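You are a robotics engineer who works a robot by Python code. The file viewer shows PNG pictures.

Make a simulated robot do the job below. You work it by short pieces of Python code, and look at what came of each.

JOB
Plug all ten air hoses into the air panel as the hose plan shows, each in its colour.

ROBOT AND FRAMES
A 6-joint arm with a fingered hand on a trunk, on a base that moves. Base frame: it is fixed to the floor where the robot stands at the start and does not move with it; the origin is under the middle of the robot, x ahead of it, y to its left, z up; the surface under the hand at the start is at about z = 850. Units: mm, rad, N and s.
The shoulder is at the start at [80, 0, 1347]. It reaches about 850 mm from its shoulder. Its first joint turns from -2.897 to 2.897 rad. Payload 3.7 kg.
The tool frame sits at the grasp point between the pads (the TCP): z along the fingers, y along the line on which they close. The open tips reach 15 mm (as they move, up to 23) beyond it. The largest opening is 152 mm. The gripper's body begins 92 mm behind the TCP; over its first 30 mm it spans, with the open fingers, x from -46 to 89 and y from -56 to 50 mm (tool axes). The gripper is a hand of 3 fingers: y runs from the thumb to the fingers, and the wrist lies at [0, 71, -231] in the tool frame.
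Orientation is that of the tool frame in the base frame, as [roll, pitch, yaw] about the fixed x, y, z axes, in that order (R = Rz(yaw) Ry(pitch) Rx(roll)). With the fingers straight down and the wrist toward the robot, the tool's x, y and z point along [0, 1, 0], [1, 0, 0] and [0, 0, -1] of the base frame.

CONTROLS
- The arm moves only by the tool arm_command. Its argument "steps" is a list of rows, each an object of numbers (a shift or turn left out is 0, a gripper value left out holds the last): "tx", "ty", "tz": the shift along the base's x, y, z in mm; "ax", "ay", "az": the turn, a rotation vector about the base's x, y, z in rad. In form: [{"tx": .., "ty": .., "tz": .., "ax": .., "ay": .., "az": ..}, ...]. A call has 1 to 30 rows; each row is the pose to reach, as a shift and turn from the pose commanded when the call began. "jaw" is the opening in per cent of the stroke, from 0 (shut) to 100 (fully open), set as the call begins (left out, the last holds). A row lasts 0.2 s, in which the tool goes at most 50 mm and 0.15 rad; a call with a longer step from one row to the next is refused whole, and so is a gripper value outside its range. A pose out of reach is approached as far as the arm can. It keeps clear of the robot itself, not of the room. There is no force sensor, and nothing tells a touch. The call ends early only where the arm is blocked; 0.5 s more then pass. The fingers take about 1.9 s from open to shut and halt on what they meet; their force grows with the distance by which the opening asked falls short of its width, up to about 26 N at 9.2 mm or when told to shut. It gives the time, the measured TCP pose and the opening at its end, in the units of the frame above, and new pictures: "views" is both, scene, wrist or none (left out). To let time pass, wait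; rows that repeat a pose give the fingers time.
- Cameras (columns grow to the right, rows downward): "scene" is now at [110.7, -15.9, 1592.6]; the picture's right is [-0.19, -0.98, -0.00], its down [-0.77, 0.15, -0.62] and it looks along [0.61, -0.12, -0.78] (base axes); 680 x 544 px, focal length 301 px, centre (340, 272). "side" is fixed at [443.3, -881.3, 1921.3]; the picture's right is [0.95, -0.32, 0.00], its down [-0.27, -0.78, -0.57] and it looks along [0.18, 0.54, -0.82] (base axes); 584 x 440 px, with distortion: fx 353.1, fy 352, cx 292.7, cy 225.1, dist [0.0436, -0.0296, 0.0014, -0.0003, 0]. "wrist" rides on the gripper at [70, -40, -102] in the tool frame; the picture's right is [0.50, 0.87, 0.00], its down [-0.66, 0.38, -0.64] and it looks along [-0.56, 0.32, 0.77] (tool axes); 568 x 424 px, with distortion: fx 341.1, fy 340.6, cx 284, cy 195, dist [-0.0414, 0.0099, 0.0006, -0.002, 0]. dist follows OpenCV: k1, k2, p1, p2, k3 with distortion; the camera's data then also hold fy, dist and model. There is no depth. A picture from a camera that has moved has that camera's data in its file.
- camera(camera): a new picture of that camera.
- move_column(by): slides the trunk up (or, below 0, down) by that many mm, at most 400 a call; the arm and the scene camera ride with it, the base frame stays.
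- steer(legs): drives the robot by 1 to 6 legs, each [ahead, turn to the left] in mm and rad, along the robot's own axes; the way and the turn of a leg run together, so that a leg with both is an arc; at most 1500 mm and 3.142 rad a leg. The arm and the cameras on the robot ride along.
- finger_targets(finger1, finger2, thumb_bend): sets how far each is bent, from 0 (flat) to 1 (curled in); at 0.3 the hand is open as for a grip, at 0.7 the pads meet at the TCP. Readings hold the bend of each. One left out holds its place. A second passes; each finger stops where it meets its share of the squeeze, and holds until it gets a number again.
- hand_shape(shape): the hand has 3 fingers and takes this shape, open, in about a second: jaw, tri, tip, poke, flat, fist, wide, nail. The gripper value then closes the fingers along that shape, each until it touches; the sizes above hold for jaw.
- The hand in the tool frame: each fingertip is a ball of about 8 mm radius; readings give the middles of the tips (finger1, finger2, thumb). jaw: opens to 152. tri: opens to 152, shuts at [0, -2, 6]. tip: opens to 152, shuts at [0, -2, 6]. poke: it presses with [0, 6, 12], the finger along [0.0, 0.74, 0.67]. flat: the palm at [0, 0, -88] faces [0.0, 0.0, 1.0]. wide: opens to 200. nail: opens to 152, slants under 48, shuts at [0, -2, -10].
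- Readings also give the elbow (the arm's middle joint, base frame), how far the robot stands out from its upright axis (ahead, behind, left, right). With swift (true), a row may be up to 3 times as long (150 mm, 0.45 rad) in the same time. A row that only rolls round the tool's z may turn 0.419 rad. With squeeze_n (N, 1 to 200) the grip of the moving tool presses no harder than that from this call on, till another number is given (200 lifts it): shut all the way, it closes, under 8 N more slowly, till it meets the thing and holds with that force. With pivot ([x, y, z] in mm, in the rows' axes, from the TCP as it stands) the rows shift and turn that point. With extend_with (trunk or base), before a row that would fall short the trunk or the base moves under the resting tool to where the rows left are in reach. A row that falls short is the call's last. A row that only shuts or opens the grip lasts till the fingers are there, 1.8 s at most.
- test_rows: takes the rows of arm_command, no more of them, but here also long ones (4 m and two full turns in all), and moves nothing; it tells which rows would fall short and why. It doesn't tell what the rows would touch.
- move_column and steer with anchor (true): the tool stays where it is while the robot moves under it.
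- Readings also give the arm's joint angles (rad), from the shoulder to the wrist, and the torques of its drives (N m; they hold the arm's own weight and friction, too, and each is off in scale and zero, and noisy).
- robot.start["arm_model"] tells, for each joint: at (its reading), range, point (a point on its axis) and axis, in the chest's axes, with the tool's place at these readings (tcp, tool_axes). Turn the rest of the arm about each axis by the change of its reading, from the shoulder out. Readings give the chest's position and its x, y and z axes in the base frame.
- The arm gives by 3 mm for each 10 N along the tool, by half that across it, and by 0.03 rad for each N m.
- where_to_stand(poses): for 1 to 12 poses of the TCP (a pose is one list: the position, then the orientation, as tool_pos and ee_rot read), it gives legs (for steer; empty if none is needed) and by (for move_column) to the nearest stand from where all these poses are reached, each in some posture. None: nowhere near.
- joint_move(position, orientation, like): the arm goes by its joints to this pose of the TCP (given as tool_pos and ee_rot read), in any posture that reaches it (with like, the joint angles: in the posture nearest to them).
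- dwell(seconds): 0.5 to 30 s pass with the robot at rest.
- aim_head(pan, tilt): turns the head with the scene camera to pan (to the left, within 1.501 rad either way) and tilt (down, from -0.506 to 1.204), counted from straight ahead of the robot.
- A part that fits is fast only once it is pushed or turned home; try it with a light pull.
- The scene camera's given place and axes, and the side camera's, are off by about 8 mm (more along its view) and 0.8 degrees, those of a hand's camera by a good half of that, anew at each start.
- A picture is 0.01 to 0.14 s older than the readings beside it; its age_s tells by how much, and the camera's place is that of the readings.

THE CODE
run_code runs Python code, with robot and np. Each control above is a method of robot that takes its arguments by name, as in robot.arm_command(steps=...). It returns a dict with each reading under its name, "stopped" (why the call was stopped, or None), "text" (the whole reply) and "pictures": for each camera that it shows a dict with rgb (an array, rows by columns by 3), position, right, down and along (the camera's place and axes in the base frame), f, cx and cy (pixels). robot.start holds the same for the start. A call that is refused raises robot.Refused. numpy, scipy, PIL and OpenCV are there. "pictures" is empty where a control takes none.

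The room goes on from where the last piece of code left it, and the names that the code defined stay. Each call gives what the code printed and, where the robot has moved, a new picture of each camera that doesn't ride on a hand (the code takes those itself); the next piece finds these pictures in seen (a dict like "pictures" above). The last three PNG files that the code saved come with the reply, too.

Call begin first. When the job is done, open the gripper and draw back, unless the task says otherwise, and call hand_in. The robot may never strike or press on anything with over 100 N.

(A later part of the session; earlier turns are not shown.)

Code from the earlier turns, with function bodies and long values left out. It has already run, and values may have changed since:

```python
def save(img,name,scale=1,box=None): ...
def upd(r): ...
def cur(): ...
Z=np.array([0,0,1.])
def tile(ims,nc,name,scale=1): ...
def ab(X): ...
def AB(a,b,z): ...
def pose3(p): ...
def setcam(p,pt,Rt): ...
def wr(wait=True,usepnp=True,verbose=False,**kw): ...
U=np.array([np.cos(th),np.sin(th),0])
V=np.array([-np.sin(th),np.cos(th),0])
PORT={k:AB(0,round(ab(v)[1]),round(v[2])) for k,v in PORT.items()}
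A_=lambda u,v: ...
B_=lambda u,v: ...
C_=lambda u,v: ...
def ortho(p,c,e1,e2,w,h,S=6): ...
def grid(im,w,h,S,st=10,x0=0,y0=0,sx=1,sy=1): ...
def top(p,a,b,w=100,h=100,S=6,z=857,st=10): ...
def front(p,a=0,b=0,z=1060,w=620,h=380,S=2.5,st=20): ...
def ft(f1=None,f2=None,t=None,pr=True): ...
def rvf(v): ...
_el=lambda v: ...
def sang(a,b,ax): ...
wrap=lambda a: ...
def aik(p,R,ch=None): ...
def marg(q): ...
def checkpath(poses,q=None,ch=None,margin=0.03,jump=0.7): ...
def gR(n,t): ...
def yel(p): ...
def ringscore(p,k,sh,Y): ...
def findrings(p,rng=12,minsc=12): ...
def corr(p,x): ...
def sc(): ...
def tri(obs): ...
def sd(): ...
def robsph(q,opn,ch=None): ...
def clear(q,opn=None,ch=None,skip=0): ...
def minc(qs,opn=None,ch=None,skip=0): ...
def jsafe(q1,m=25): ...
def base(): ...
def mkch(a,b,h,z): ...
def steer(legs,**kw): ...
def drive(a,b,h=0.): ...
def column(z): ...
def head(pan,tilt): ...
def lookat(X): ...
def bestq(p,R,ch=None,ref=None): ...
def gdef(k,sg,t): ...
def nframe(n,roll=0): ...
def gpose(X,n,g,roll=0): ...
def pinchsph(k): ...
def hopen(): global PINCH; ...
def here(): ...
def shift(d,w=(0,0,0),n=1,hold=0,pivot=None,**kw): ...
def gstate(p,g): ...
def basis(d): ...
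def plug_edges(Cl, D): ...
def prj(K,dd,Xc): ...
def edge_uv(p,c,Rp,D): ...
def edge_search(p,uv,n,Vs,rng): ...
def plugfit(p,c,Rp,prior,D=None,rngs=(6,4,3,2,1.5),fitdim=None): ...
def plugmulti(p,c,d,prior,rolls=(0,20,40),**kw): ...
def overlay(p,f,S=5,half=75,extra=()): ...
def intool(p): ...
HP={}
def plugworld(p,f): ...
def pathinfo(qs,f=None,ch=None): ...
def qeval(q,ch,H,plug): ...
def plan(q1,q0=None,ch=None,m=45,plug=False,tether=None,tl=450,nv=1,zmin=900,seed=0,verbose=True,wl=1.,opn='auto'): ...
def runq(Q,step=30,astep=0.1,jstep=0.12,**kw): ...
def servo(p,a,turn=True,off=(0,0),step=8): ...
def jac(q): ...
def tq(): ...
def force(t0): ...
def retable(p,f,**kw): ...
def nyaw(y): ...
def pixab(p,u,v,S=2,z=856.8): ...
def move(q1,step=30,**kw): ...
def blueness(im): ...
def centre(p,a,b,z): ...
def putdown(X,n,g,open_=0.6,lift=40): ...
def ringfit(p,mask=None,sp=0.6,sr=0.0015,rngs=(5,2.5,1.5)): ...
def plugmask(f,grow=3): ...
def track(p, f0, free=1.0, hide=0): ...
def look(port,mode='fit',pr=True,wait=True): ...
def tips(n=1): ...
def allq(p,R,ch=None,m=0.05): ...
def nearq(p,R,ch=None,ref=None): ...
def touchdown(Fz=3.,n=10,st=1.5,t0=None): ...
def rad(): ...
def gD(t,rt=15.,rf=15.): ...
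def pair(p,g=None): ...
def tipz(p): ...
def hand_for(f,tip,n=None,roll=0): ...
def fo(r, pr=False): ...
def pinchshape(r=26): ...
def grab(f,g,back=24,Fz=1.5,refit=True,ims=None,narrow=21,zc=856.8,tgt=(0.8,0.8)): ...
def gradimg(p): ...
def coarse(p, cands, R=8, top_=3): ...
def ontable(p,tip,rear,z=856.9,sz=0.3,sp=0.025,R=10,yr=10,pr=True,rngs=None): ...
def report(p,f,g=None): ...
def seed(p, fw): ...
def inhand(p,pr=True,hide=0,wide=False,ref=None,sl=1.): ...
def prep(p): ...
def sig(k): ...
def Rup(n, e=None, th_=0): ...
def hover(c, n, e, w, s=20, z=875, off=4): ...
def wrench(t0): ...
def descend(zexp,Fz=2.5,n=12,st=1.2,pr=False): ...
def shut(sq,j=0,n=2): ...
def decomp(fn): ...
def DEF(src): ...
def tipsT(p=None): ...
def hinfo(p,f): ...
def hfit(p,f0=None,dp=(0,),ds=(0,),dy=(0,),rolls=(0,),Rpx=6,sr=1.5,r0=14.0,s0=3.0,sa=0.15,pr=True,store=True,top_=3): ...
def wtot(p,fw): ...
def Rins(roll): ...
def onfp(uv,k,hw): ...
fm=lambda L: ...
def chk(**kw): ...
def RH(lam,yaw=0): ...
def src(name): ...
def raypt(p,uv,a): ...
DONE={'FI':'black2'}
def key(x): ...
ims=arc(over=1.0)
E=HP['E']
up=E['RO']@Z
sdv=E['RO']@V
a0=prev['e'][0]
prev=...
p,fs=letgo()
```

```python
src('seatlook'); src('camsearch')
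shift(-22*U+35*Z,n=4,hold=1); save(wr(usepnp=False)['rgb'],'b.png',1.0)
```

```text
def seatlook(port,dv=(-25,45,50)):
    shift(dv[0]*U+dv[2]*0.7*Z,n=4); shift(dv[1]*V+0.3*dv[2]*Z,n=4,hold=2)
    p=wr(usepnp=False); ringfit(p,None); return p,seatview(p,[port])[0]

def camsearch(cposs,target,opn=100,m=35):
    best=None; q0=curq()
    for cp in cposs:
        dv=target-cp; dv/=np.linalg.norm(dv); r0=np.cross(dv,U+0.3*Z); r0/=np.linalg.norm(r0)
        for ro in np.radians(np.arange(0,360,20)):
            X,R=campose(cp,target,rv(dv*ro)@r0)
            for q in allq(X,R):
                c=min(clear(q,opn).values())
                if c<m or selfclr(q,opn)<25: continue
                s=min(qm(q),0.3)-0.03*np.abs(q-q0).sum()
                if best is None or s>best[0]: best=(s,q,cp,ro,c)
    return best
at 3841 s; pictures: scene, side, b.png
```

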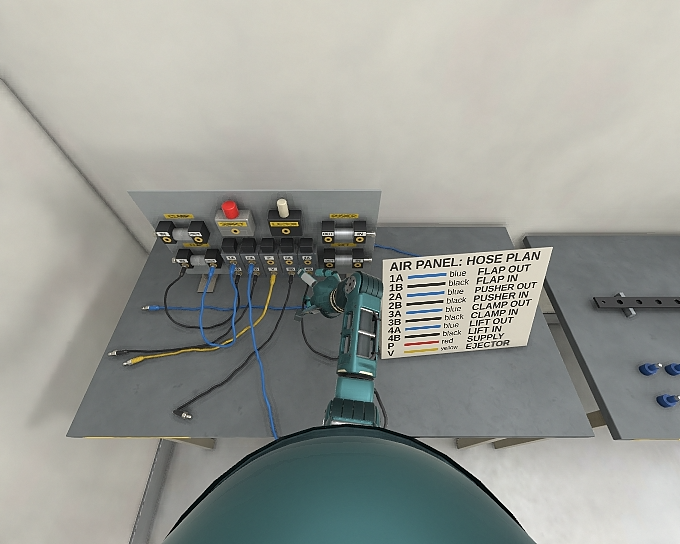

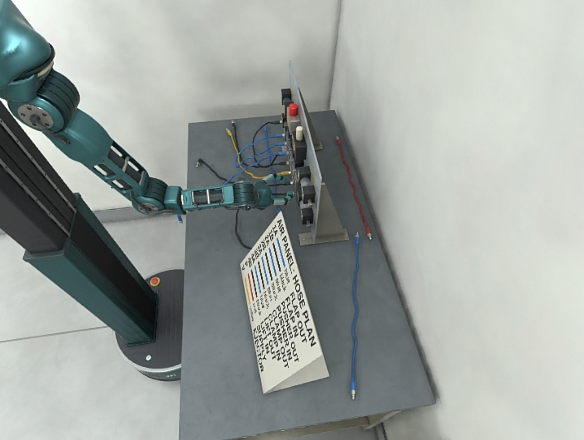

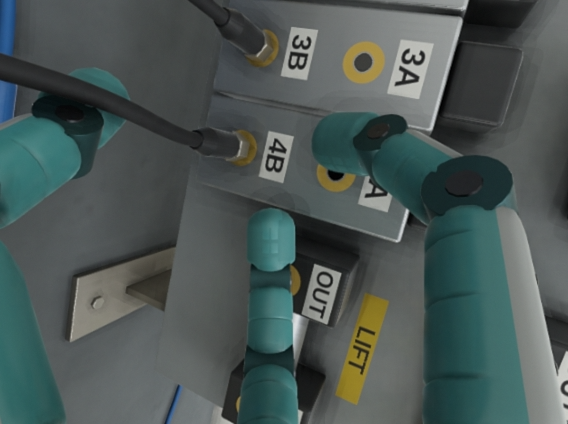

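```python
ft(t=0.1); shift(-35*V-5*U,n=4); shift(50*Z-20*U-10*V,n=4,hold=1); ims=[wr(usepnp=False)['rgb']]
shape('nail',24)
DEF('''
def steep(port,offs=None,m=25):
    T=PORT[port]-8*U
    offs=offs or [(-70,0,130),(-80,-60,120),(-80,-110,80),(-90,-130,40),(-90,0,150),(-100,-100,120)]
    for o in offs:
        cp=PORT[port]+o[0]*U+o[1]*V+o[2]*Z; best=None; q0=curq()
        dv=T-cp; dv/=np.linalg.norm(dv); r0=np.cross(dv,U+0.3*Z); r0/=np.linalg.norm(r0)
        for ro in np.radians(np.arange(0,360,20)):
          for tl in (0.35,0.0):
            X,R=campose(cp,T,rv(dv*ro)@r0)
            ax=R@np.array([0.5,0.866,0]); W=rv(-ax*tl); R=W@R; X=cp+W@(X-cp)
            q=bestq(X,R)
            if q is None or qm(q)<0.08: continue
            c=min(clear(q,24).values())
            if c<m or plugclr(X,R)[0]<25 or selfclr(q,24)<25: continue
            s=min(qm(q),0.3)-0.03*np.abs(q-q0).sum()+tl*0.3
            if best is None or s>best[0]: best=(s,q,o,round(np.degrees(ro)),tl,round(c),ab(X).round(0))
        if best: print(best); return best[1]
''')
q=steep('4B')
```

```text
{'thumb_bend': 0.1} bend [0.6, 0.6, 0.35] tips [[23.7, 14.6, 5.3], [-24.0, 14.3, 6.3], [0.0, -92.8, -0.4]] open 94.0
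(np.float64(0.3113921325425923), array([ 0.251,  0.222,  1.083,  1.607, -1.293,  0.653]), (-80, -60, 120), 340, 0.35, 28, array([ -54., -125.,  955.]))
at 3849 s; pictures: scene, side
```

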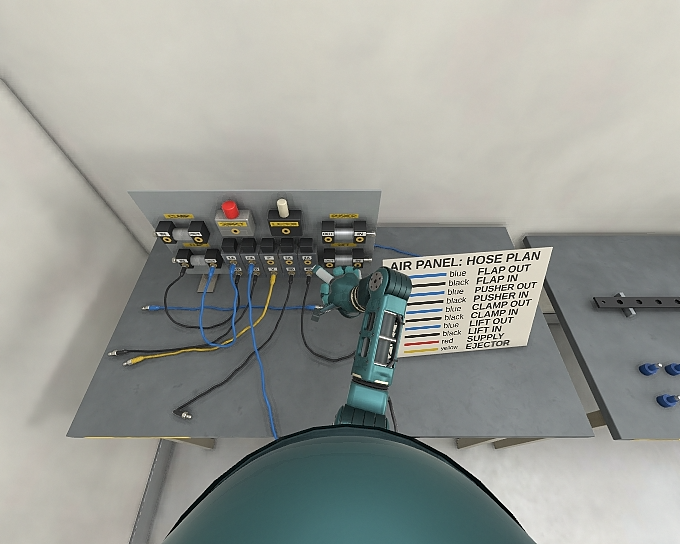

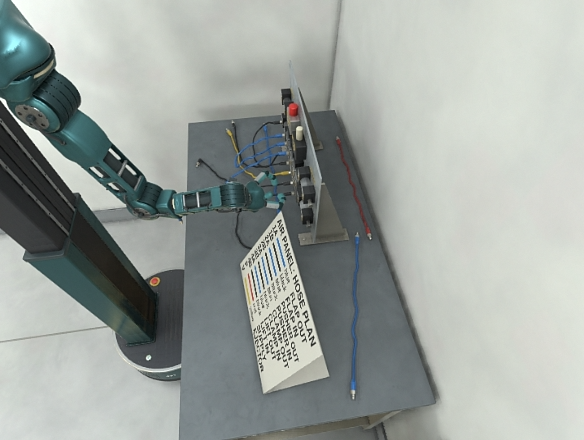

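```python
q=steep('4B',[(-90,-80,180),(-100,-60,190),(-110,-90,180)])
move(q,zmin=990); p=wr(usepnp=False); ringfit(p,None); tile(seatview(p,['4B','3B','V'],S=8,half=28),3,'a.png',1.1); save(p['rgb'],'b.png',1.2)
```

```text
(np.float64(0.31622592875835137), array([ 0.372,  0.33 ,  1.246,  1.371, -1.716,  0.786]), (-90, -80, 180), 320, 0.35, 26, array([ -69., -161., 1010.]))
plan ok True min clr 26 len 65 zmax 1046
at 3861 s; pictures: scene, side, a.png, b.png
```

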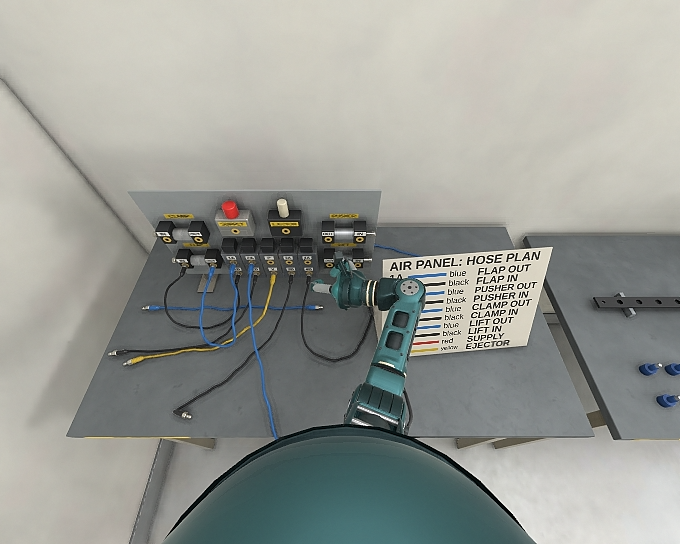

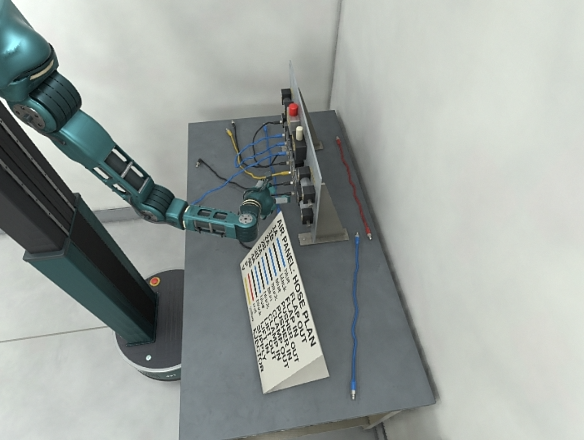

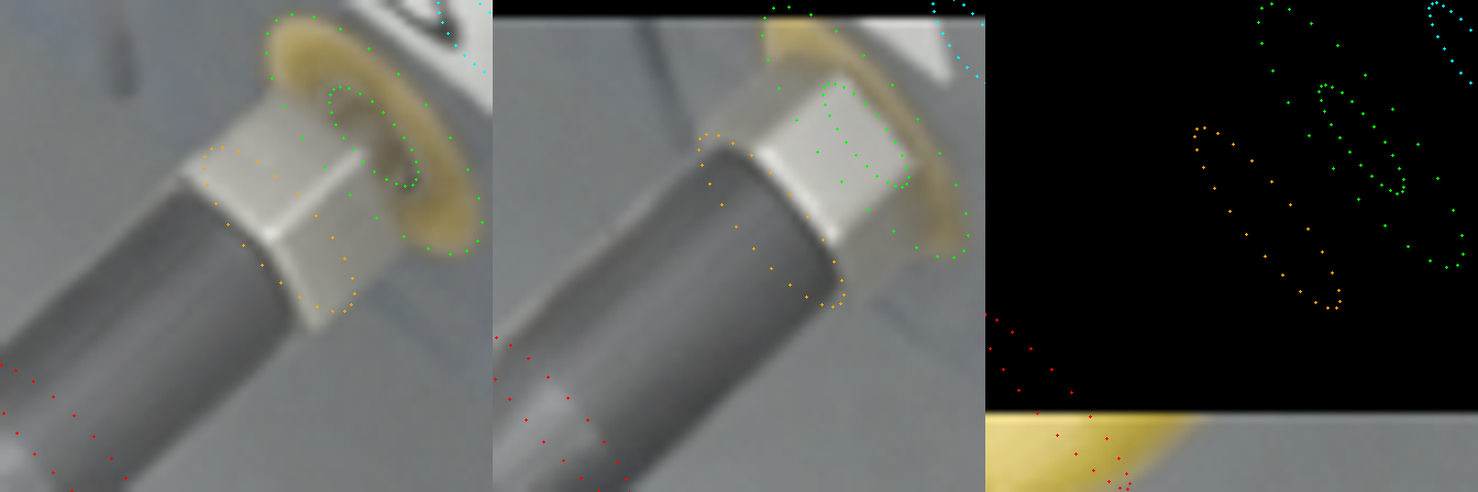

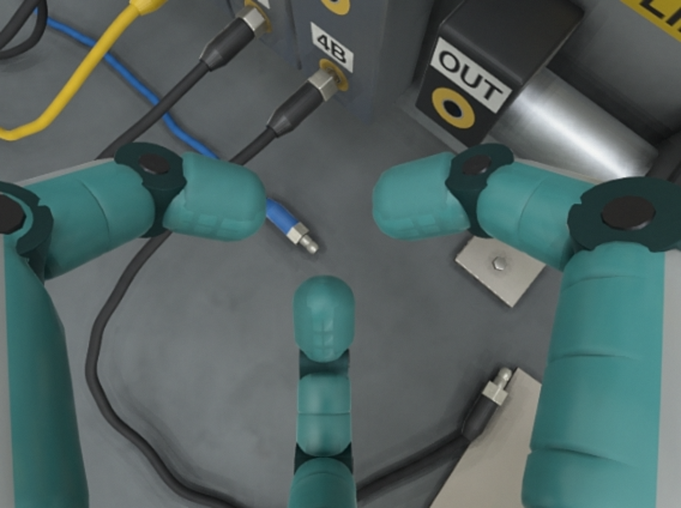

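```python
DEF('''
def chuckpush(port):
    upd(robot.dwell(seconds=0.5)); t0=tq(); shut(10); shut(26)
    p,click=cwiggle(port,t0); p,fs,held=cfinish(port,t0); print('click',click)
    tile(seatview(p,[port]),1,'a.png',1.0); save(p['rgb'],'b.png',1.1); return p,click,held
''')
R=Rch(-28,3,3); print([None if (q:=bestq(PORT['4B']+x,R)) is None else round(qm(q),2) for x in (-28*U,-90*U+45*Z)])
shift(-50*U+20*Z,n=4); jcarry(AB(-130,-110,1050),R,zmin=990)
p=chuckon('4B',-28,3,3); save(p['rgb'],'b.png',1.3)
```

```text
[np.float64(0.27), np.float64(0.22)]
track [(-118, -161, 1030), (-109, -145, 996), (-106, -139, 978), (-107, -136, 982), (-114, -128, 1006), (-130, -110, 1049)] clr 77 card qm 0.08 self 26
refused
Traceback (most recent call last):
  File "code507", line 8, in <module>
    shift(-50*U+20*Z,n=4); jcarry(AB(-130,-110,1050),R,zmin=990)
                           ~~~~~~^^^^^^^^^^^^^^^^^^^^^^^^^^^^^^^
Halt
at 3863 s; pictures: scene, side
```

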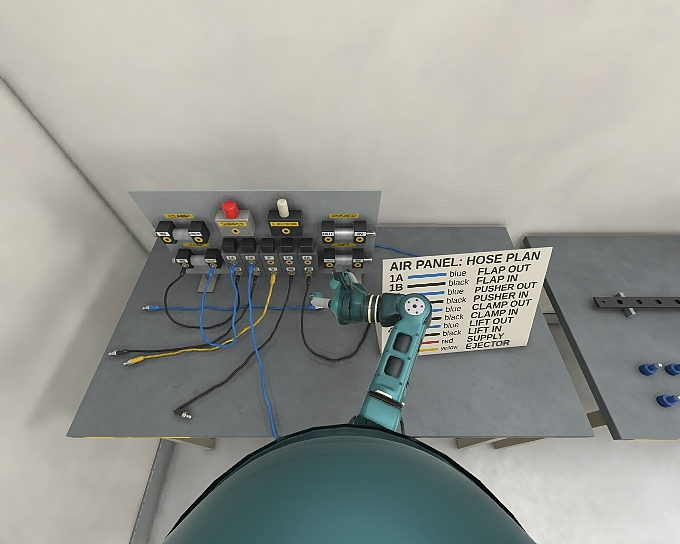

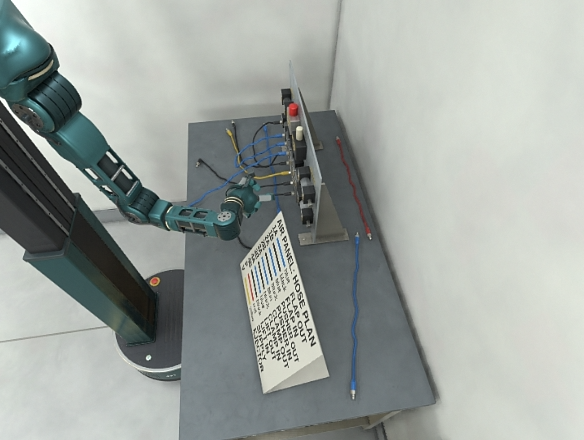

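```python
toa(-680,False); R=Rch(-28,3,3)
print([None if (q:=bestq(PORT['4B']+x,R)) is None else round(qm(q),2) for x in (-20*U,-90*U+45*Z)])
jcarry(AB(-130,-110,1060),R,zmin=975)
p=chuckon('4B',-28,3,3); save(p['rgb'],'b.png',1.3)
```

```text
[np.float64(0.22), np.float64(0.36)]
track [(-166, -162, 1032), (-148, -151, 1003), (-136, -146, 990), (-127, -141, 995), (-124, -131, 1019), (-130, -110, 1059)] clr 104 card qm 0.22 self 73
err [ 0.   1.9 -1.7]
err [ 0.6 -0.4  0.2] rings 174
at 3880 s; pictures: scene, side, b.png
```

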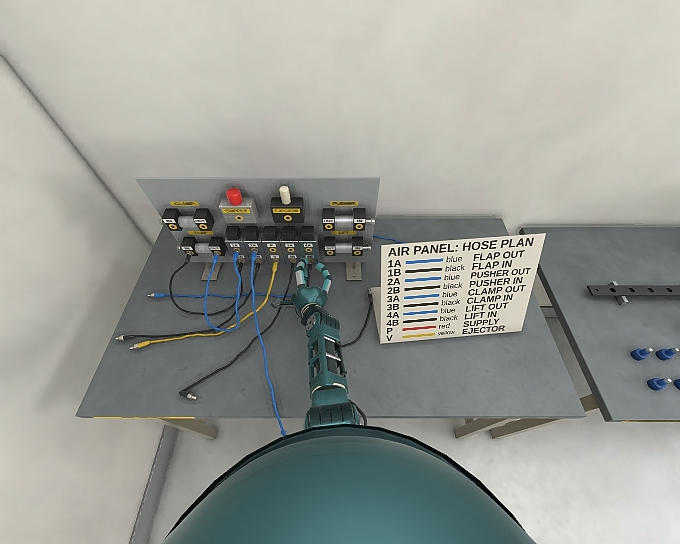

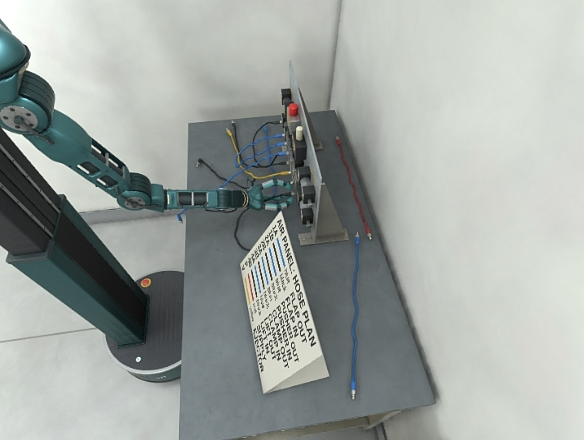

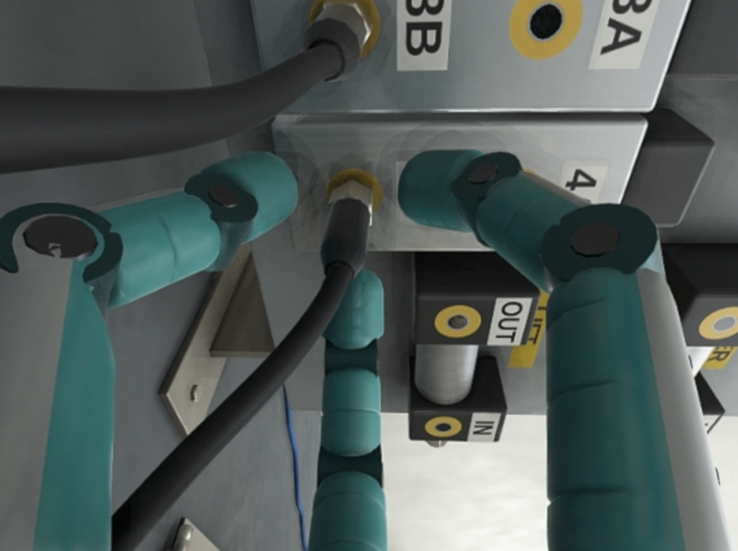

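```python
p,click,held=chuckpush('4B')
```

```text
opening 6.2 [[9.9, 5.7, 6.8], [-11.1, 6.6, 6.1], [-0.2, -12.9, 7.3]]
opening 6.3 [[9.9, 5.7, 6.8], [-9.7, 5.8, 6.1], [-0.3, -12.0, 5.8]]
tcp [-27.4  -0.1   0.3] F [ 0.  -0.2 -0.2] r [11.4 11.3 12. ] z [7. 6. 6.]
tcp [-26.7  -0.3   0. ] F [ 5.6 -0.3 -1.6] r [10.6 11.3 12. ] z [6. 6. 6.]
tcp [-26.2  -0.2  -0.4] F [13.4  0.1 -3.3] r [10.6 11.4 12. ] z [6. 5. 6.]
tcp [-25.8  -0.   -0.6] F [20.1  0.5 -5. ] r [10.6 10.2 12. ] z [6. 5. 6.]
tcp [-25.5  -0.1  -0.8] F [21.3  0.1 -7.3] r [10.6 10.2 12. ] z [6. 5. 6.]
tcp [-25.5   0.2  -0.5] F [20.9  1.9 -4.4] r [10.6 10.2 12. ] z [6. 5. 6.]
tcp [-25.2  -0.   -0.2] F [19.9  0.8 -2.3] r [10.6 10.2 12. ] z [6. 5. 6.]
tcp [-24.9  -0.4  -0.4] F [19.2 -1.2 -5.1] r [10.6 10.2 12. ] z [6. 5. 6.]
tcp [-24.9  -0.2  -0.8] F [20.3 -0.1 -8.9] r [10.6 10.2 12. ] z [6. 5. 6.]
tcp [-24.4   0.2  -0.4] F [19.2  3.5 -4.4] r [10.6 10.4 12. ] z [6. 6. 6.]
tcp [-22.6  -0.3   0.5] F [13.7 -0.6  0.8] r [10.6 10.6 12. ] z [6. 5. 6.]
  click at (np.float64(0.0), np.float64(3.0))
tcp [-21.5  -0.4  -0. ] F [16.4  0.1 -2.7] r [10.6 10.6 12. ] z [6. 5. 6.]
tcp [-22.1  -0.2   0.3] F [5.4 0.3 0.1] r [10.6 10.6 12. ] z [6. 5. 6.]
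tcp [-22.3  -0.2   0.7] F [3.1 0.4 1.7] r [10.6 10.4 12. ] z [6. 5. 6.]
tcp [-22.3  -0.2   1.1] F [-0.6  0.1  2.5] r [10.6 10.4 12. ] z [6. 5. 6.]
tcp [-22.6  -0.2   1.2] F [-4.5 -0.   3.6] r [10.6 10.4 12. ] z [6. 5. 6.]
tcp [-22.7  -0.3   1.2] F [-6.1  0.1  2.6] r [10.6 10.4 12. ] z [6. 5. 6.]
4B depth 15.3 yaw 2.2 pitch -0.9 score 0.41 n 65
held in pull: True
click 1
at 3911 s; pictures: scene, side, a.png, b.png
```

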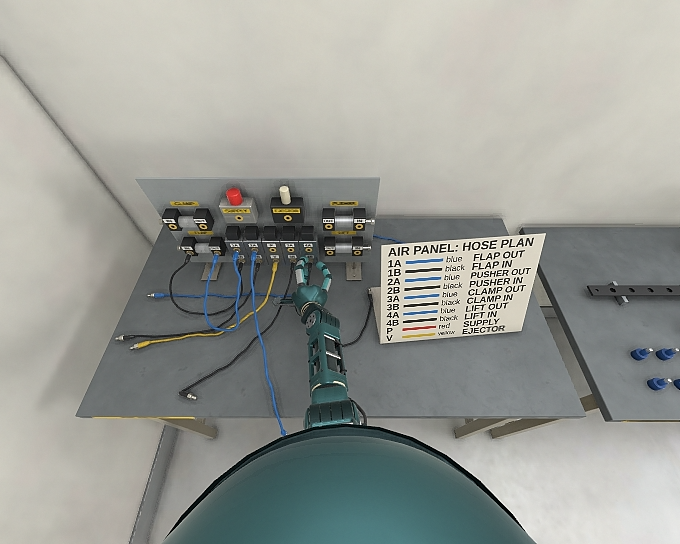

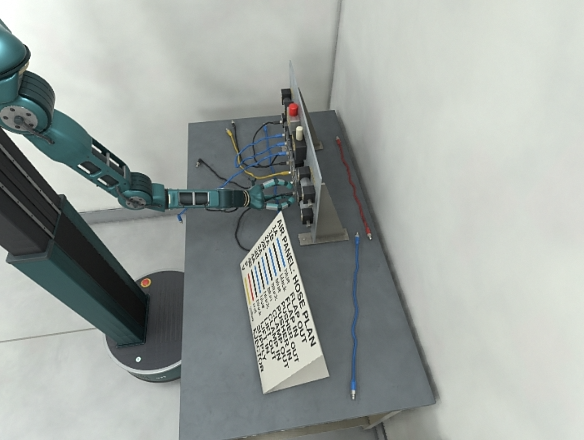

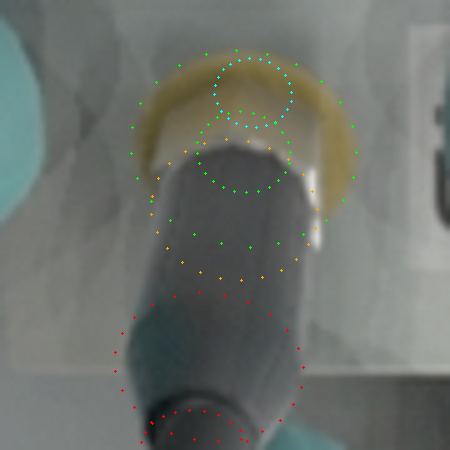

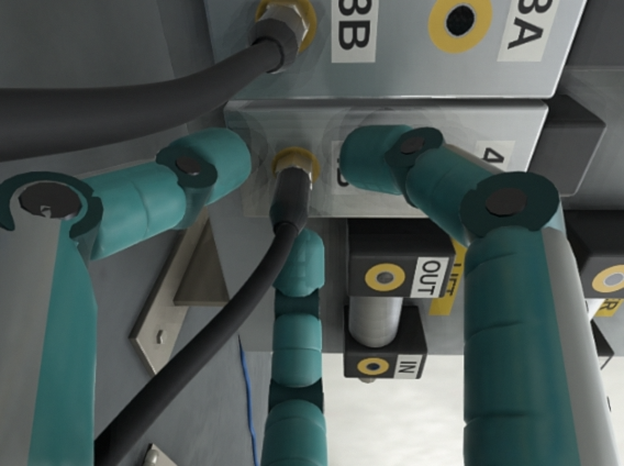

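```python
DONE['4B']=1
DEF('''
def chuckout(ro=-15,dv=-5):
    ims=[]; shift(-28*U,n=4); turn(U*np.radians(ro),np.zeros(3),n=4,hold=0,d=8*Z+dv*V)
    for d in (25*Z-8*U,30*Z,40*Z-8*U):
        shift(d,n=4,hold=1); ims.append(wr(usepnp=False)['rgb'])
    tile(ims,3,'a.png',0.8); zoomside()
''')
chuckout()
```

```text
at 3919 s; pictures: scene, side, a.png, z.png
```

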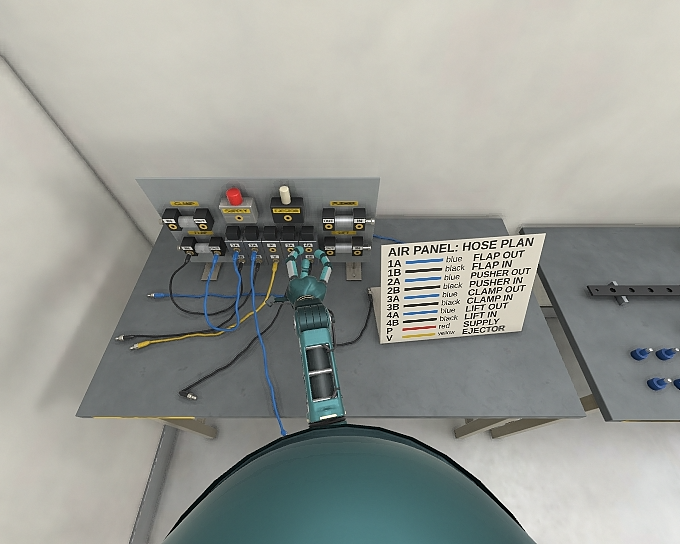

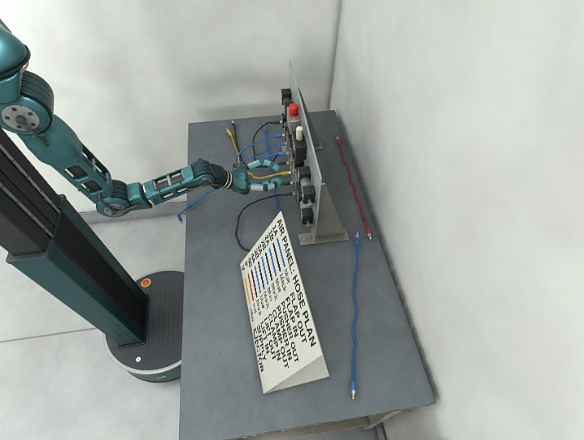

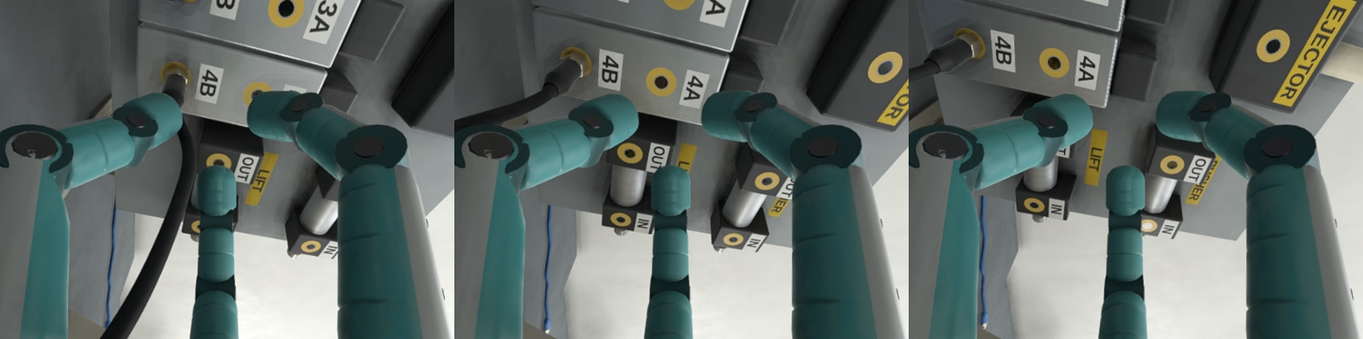

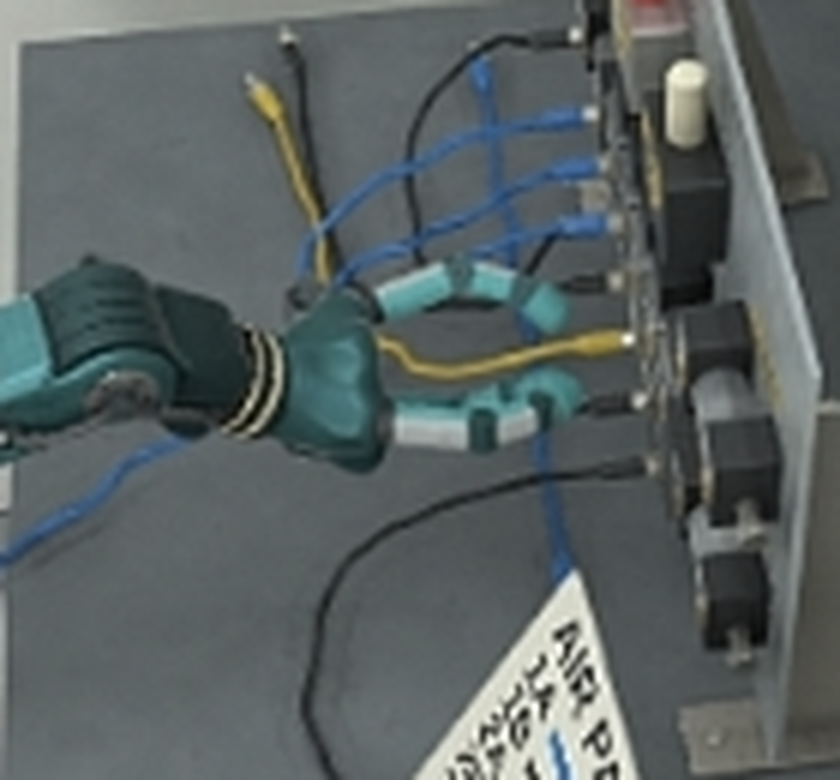

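```python
shift(-50*U,n=3); shape('jaw',0)
gostand(-640,163,1467); print(base())
_b=base
base=lambda:(-452,163,0,1180)
try:
    o1=dragsearch([(252,255),(235,310)],90,Zs=(1180,1120),leans=(45,50,55,60,65),azs=range(-80,-30,5),top_=4)
    o2=dragsearch([(235,310),(200,365),(165,410)],105,Zs=(1180,1120),leans=(30,40,50),azs=range(-80,-20,10),top_=4)
finally: base=_b
```

```text
plan ok True min clr 147 len 143 zmax 1062 
base [-1009.603   -39.977     0.495  1465.6  ]
base [-646.428  156.914   -0.005 1465.3  ]
(np.float64(-646.4282815079473), np.float64(156.9143378869257), np.float64(-0.0053282288972651415), np.float64(1465.3))
(9.3, 1120, 65, -65, 110, 0.32, 'panel', 1, 9, 23)
(7.5, 1180, 65, -65, 110, 0.22, 'panel', 0, 9, 23)
(1.4, 1180, 65, -65, 120, 0.2, 'wall', -4, 9, 27)
(0.5, 1120, 65, -65, 120, 0.3, 'panel', -4, 9, 27)
(28.5, 1180, 30, -50, 20, 0.26, 'wallL', 13, 10, 34)
(28.5, 1120, 30, -50, 20, 0.33, 'wallL', 13, 10, 34)
(27.7, 1120, 40, -40, 30, 0.46, 'gusL2', 15, 0, 43)
(27.6, 1180, 40, -40, 30, 0.39, 'gusL2', 15, 9, 43)
at 3946 s; pictures: scene, side
```

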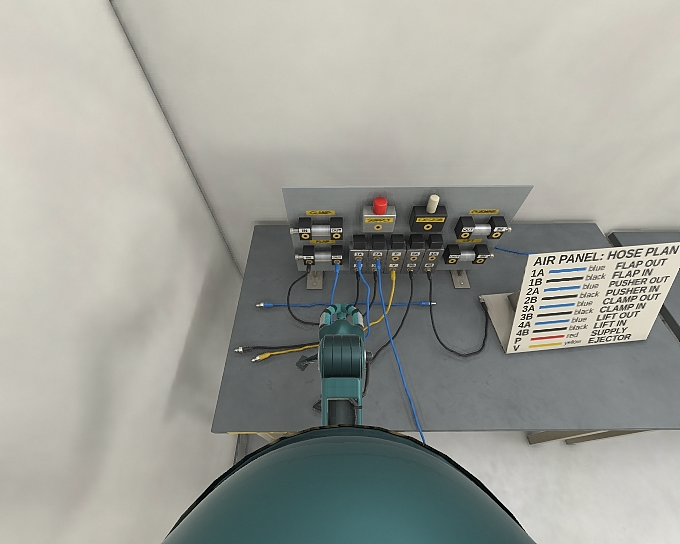

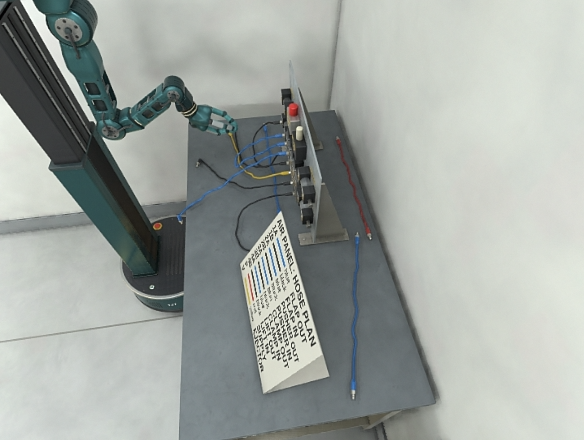

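```python
ch=mkch(-452,157,0,1150); RL_=Rtouch(35,-45,25); qL=bestq(AB(180,385,935),RL_,ch); print(qL); B=base()
assert sweepok(qL,[(B[0],157,1467),(-452,157,1467),(-452,157,1150)],0)
move(qL); toa(-452,False); column(1150); print(base(),ab(cur()[0]))
p=wr(usepnp=False); save(top(p,220,300,260,200,3.5,z=856,st=20),'a.png',1); save(p['rgb'],'b.png',1)
for z0 in (1150,1100):
 for l in (50,55,60):
  for az in (-65,-60,-55):
   for sp in (15,25,35):
    R=Rtouch(l,az,sp); m,dz,an=straddle(R); ch=mkch(*base()[:3],z0); out=[]
    for x in ((252,262,890),(252,262,869),(240,305,869)):
        q=bestq(AB(*x)-R@m,R,ch)
        if q is None: out=None; break
        c=clear(q,0,ch); ct=c.pop('table'); k=min(c,key=c.get); out.append((round(float(qm(q)),2),k,round(c[k]),round(ct)))
    if out and min(o[2] for o in out)>9 and min(o[0] for o in out)>0.04: print(z0,l,az,sp,'dz %.1f'%dz,out)
```

```text
[-0.711  0.95   1.159 -1.244 -1.55  -2.241]
sweep (40, 'wallL', array([-452.,  157., 1150.]))
plan ok True min clr 43 len 344 zmax 1250 
(np.float64(-452.63643373069647), np.float64(156.61477974758066), np.float64(-0.004916530913432915), np.float64(1151.8)) [181.086 379.541 936.6  ]
1150 50 -60 35 dz 6.2 [(0.26, 'panel', 10, 28), (0.23, 'panel', 11, 7), (0.13, 'wall', 33, 7)]
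1150 55 -60 35 dz 6.6 [(0.23, 'panel', 16, 27), (0.18, 'panel', 16, 6), (0.06, 'wall', 35, 6)]
1150 55 -55 25 dz 3.9 [(0.25, 'panel', 19, 30), (0.2, 'gusL2', 11, 9), (0.09, 'wall', 42, 9)]
1150 55 -55 35 dz 5.7 [(0.31, 'panel', 15, 28), (0.27, 'panel', 15, 7), (0.19, 'wall', 39, 7)]
1150 60 -55 35 dz 6.1 [(0.28, 'panel', 20, 26), (0.23, 'panel', 20, 5), (0.13, 'wall', 41, 5)]
1100 50 -60 25 dz 4.5 [(0.27, 'panel', 11, 29), (0.24, 'panel', 11, 8), (0.15, 'wall', 37, 8)]
1100 50 -55 35 dz 5.4 [(0.4, 'panel', 11, 5), (0.38, 'panel', 10, -2), (0.31, 'wall', 37, 8)]
1100 55 -65 35 dz 7.4 [(0.22, 'panel', 15, 27), (0.19, 'panel', 15, 6), (0.06, 'wall', 31, 6)]
1100 55 -60 25 dz 4.8 [(0.24, 'panel', 17, 29), (0.21, 'panel', 17, 8), (0.1, 'wall', 40, 8)]
1100 55 -60 35 dz 6.6 [(0.31, 'panel', 16, 16), (0.28, 'panel', 16, 6), (0.19, 'wall', 35, 6)]
1100 55 -55 25 dz 3.9 [(0.32, 'panel', 18, 9), (0.3, 'gusL2', 11, 4), (0.21, 'wall', 42, 9)]
1100 55 -55 35 dz 5.7 [(0.38, 'panel', 16, -2), (0.36, 'panel', 16, -7), (0.29, 'wall', 39, 7)]
1100 60 -60 35 dz 7.0 [(0.28, 'panel', 21, 11), (0.25, 'panel', 21, 4), (0.15, 'wall', 37, 4)]
1100 60 -55 15 dz 2.1 [(0.23, 'gusL2', 18, 19), (0.19, 'gusL2', 15, 9), (0.06, 'wall', 44, 9)]
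1100 60 -55 25 dz 4.1 [(0.3, 'panel', 23, 4), (0.26, 'gusL2', 17, 0), (0.17, 'wall', 43, 7)]
1100 60 -55 35 dz 6.1 [(0.36, 'panel', 21, -8), (0.33, 'panel', 20, -12), (0.25, 'wall', 40, 5)]
at 3959 s; pictures: scene, side, a.png, b.png
```

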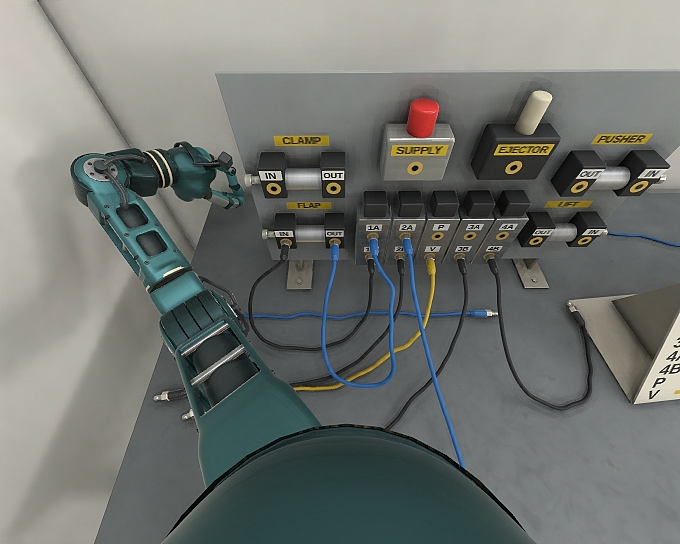

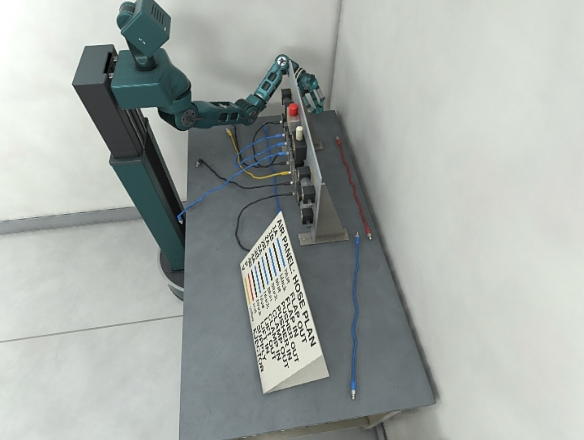

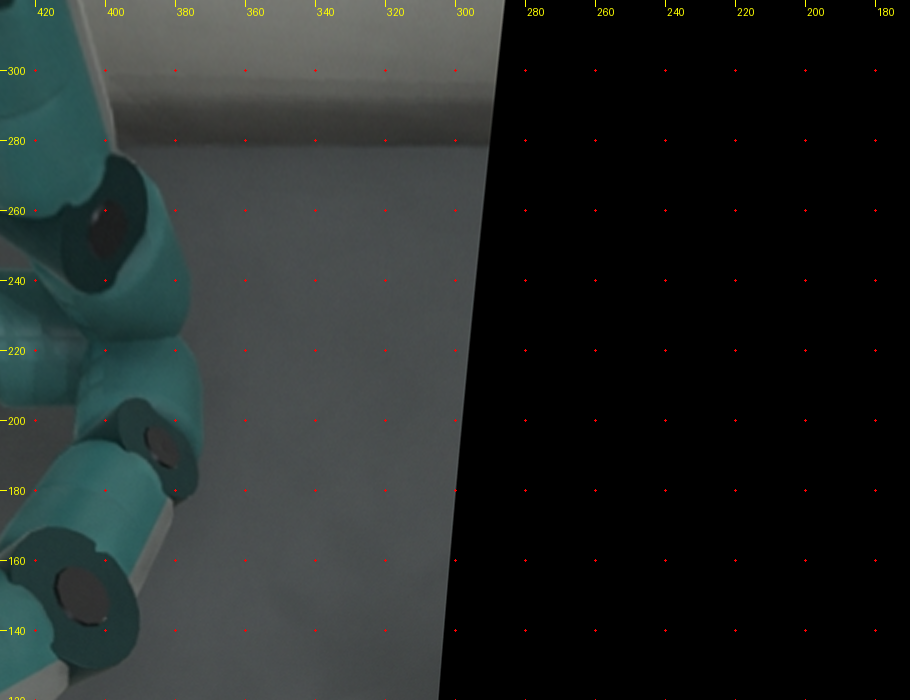

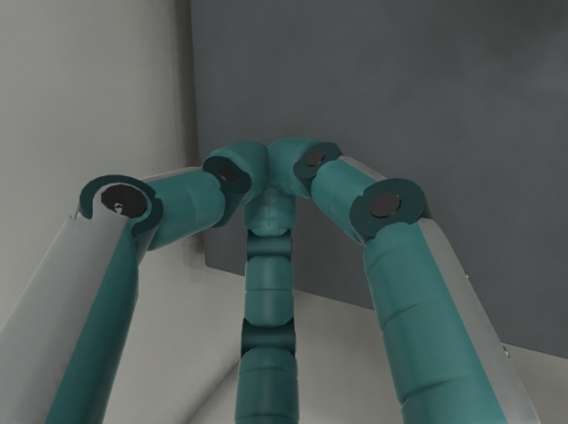

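```python
RT=Rtouch(55,-55,25); m=straddle(RT)[0]; P=lambda a,b,z:AB(a,b,z)-RT@m
ps=[(P(215,330,915),Rtouch(45,-50,25)),(P(243,280,900),RT)]
r=via(ps,go=False); print(r[0],minc(r[1],0)); via(ps,step=10); upd(robot.dwell(seconds=0.5))
p=wr(usepnp=False); save(top(p,230,260,200,160,4.5,z=856.9,st=10),'a.png',1); save(p['rgb'],'b.png',1)
print([ (ab(p['tp']+p['tR']@t)).round(1) for t in tipsT(p)])
```

```text
True (np.float64(31.62464581926251), 'panel')
[array([240.2, 276. , 901.8]), array([247. , 283.9, 899.2]), array([249.2, 278.2, 907.5])]
at 3963 s; pictures: scene, side, a.png, b.png
```

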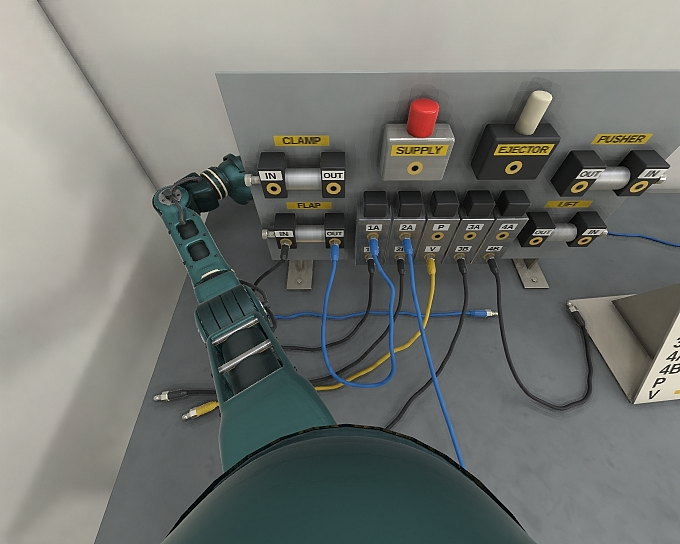

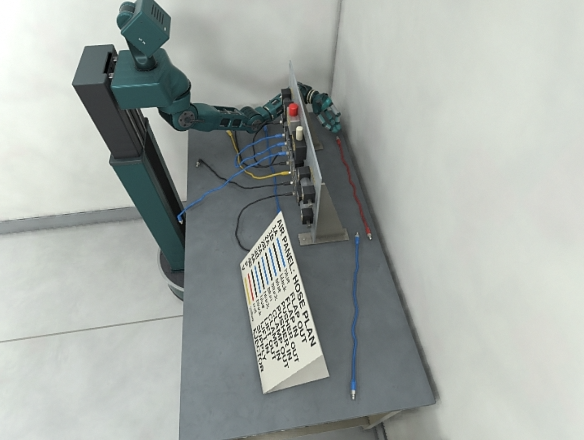

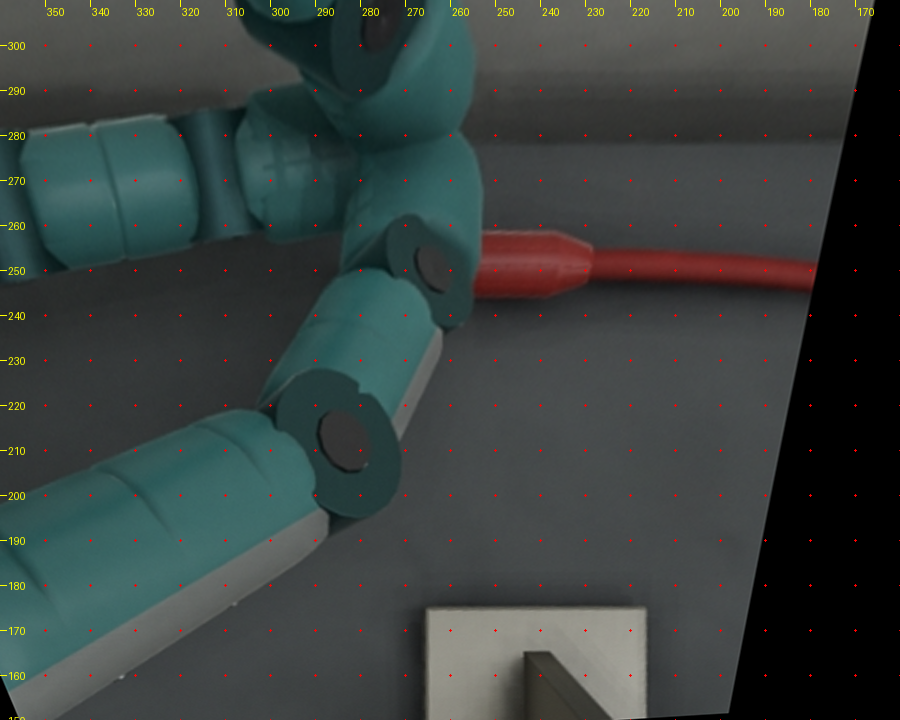

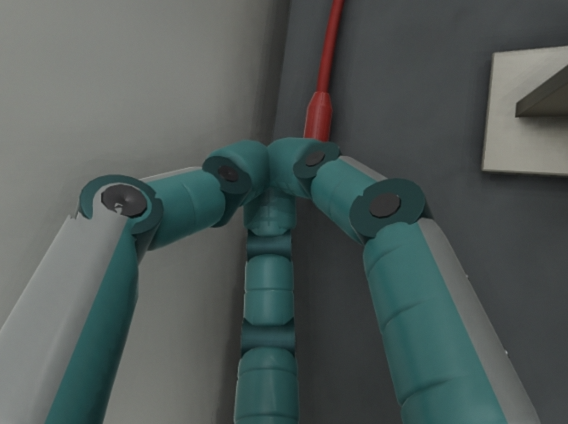

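```python
q=bestq(P(253,253,869),RT); print(qm(q),{k:round(v) for k,v in clear(q,0).items() if v<40})
ims=[]; pdrag([(253,253),(243,306)],RT,ims=ims,lift=30)
p=wr(usepnp=False); save(top(p,230,290,200,160,4.5,z=856.9,st=10),'a.png',1); tile(ims,2,'b.png',0.8)
```

```text
0.21901905877545133 {'table': 9, 'panel': 14, 'plate': 24, 'gusL2': 3, 'wall': 29}
pressed at 873.4 [-1.8  0.1 -5.7]
at 3973 s; pictures: scene, side, a.png, b.png
```

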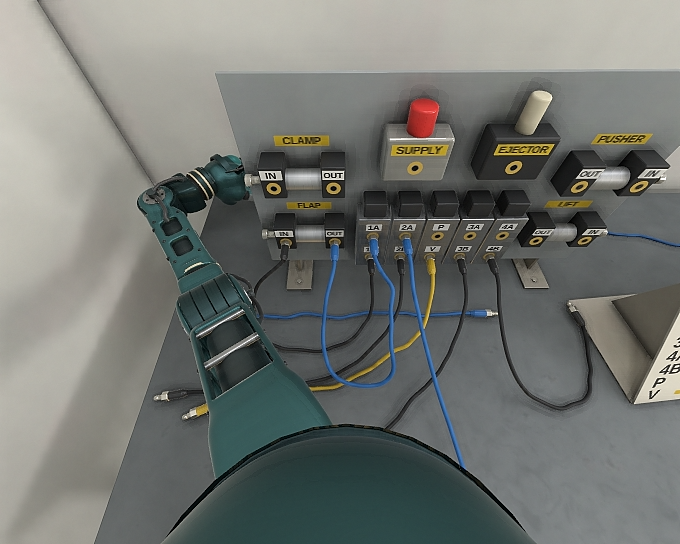

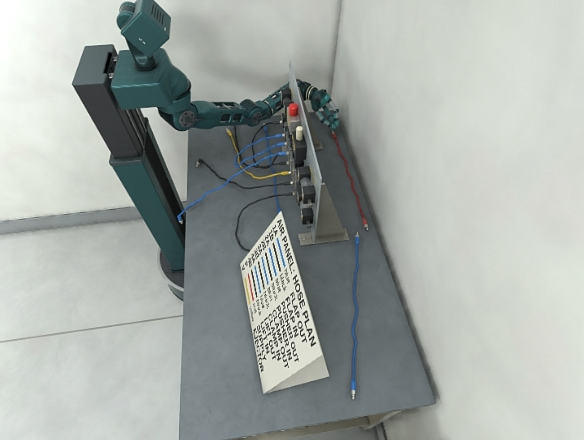

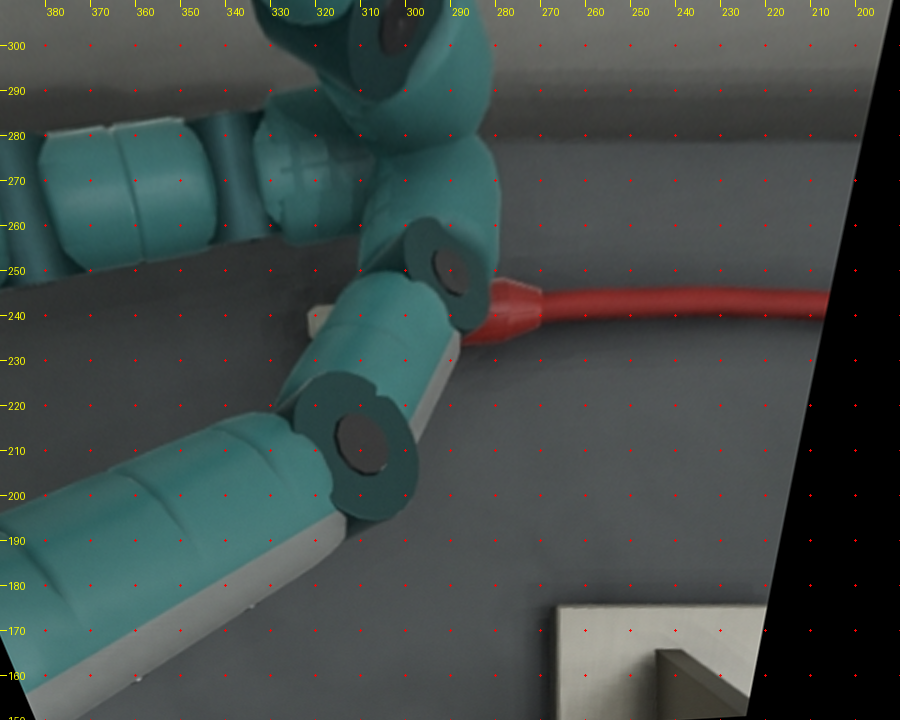

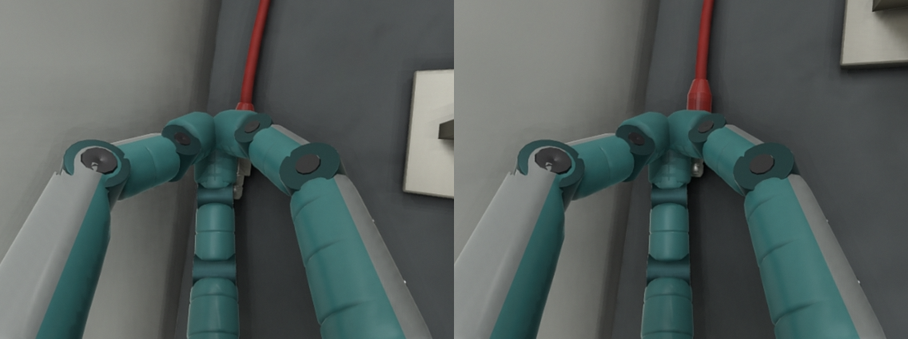

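```python
pts=[(242.5,290),(220,350),(185,408)]; best=None
for l in (35,40,45):
  for az in (-55,-50,-45,-40):
    for sp in (20,25,30,35):
        R=Rtouch(l,az,sp); m,dz,an=straddle(R); qs=[bestq(AB(*x)-R@m,R) for x in [pts[0]+(900,)]+[y+(869,) for y in pts]+[pts[-1]+(900,)]]
        if any(q is None for q in qs) or dz>4: continue
        cs=[clear(q,0) for q in qs]; ct=min(c.pop('table') for c in cs); cc,kk=min((c[k],k) for c in cs for k in c)
        s=min(min(qm(q) for q in qs),0.15)*100+min(cc,20)+min(ct,0)
        if best is None or s>best[0]: best=(s,l,az,sp,dz,cc,kk,min(qm(q) for q in qs))
print(best); RT=Rtouch(*best[1:4]); m=straddle(RT)[0]
assert best[5]>6
via([(AB(238,300,900)-RT@m,RT)],step=10)
ims=[]; pdrag(pts,RT,ims=ims,lift=30)
p=wr(usepnp=False); save(top(p,200,380,240,180,4,z=856.9,st=10),'a.png',1); tile(ims,3,'b.png',0.8)
```

```text
(np.float64(23.567846287381343), 40, -45, 35, np.float64(3.0778483455013568), np.float64(8.567846287381343), 'panel', np.float64(0.3114530581223996))
pressed at 870.5 [-2.  -0.1 -5.4]
at 3989 s; pictures: scene, side, a.png, b.png
```

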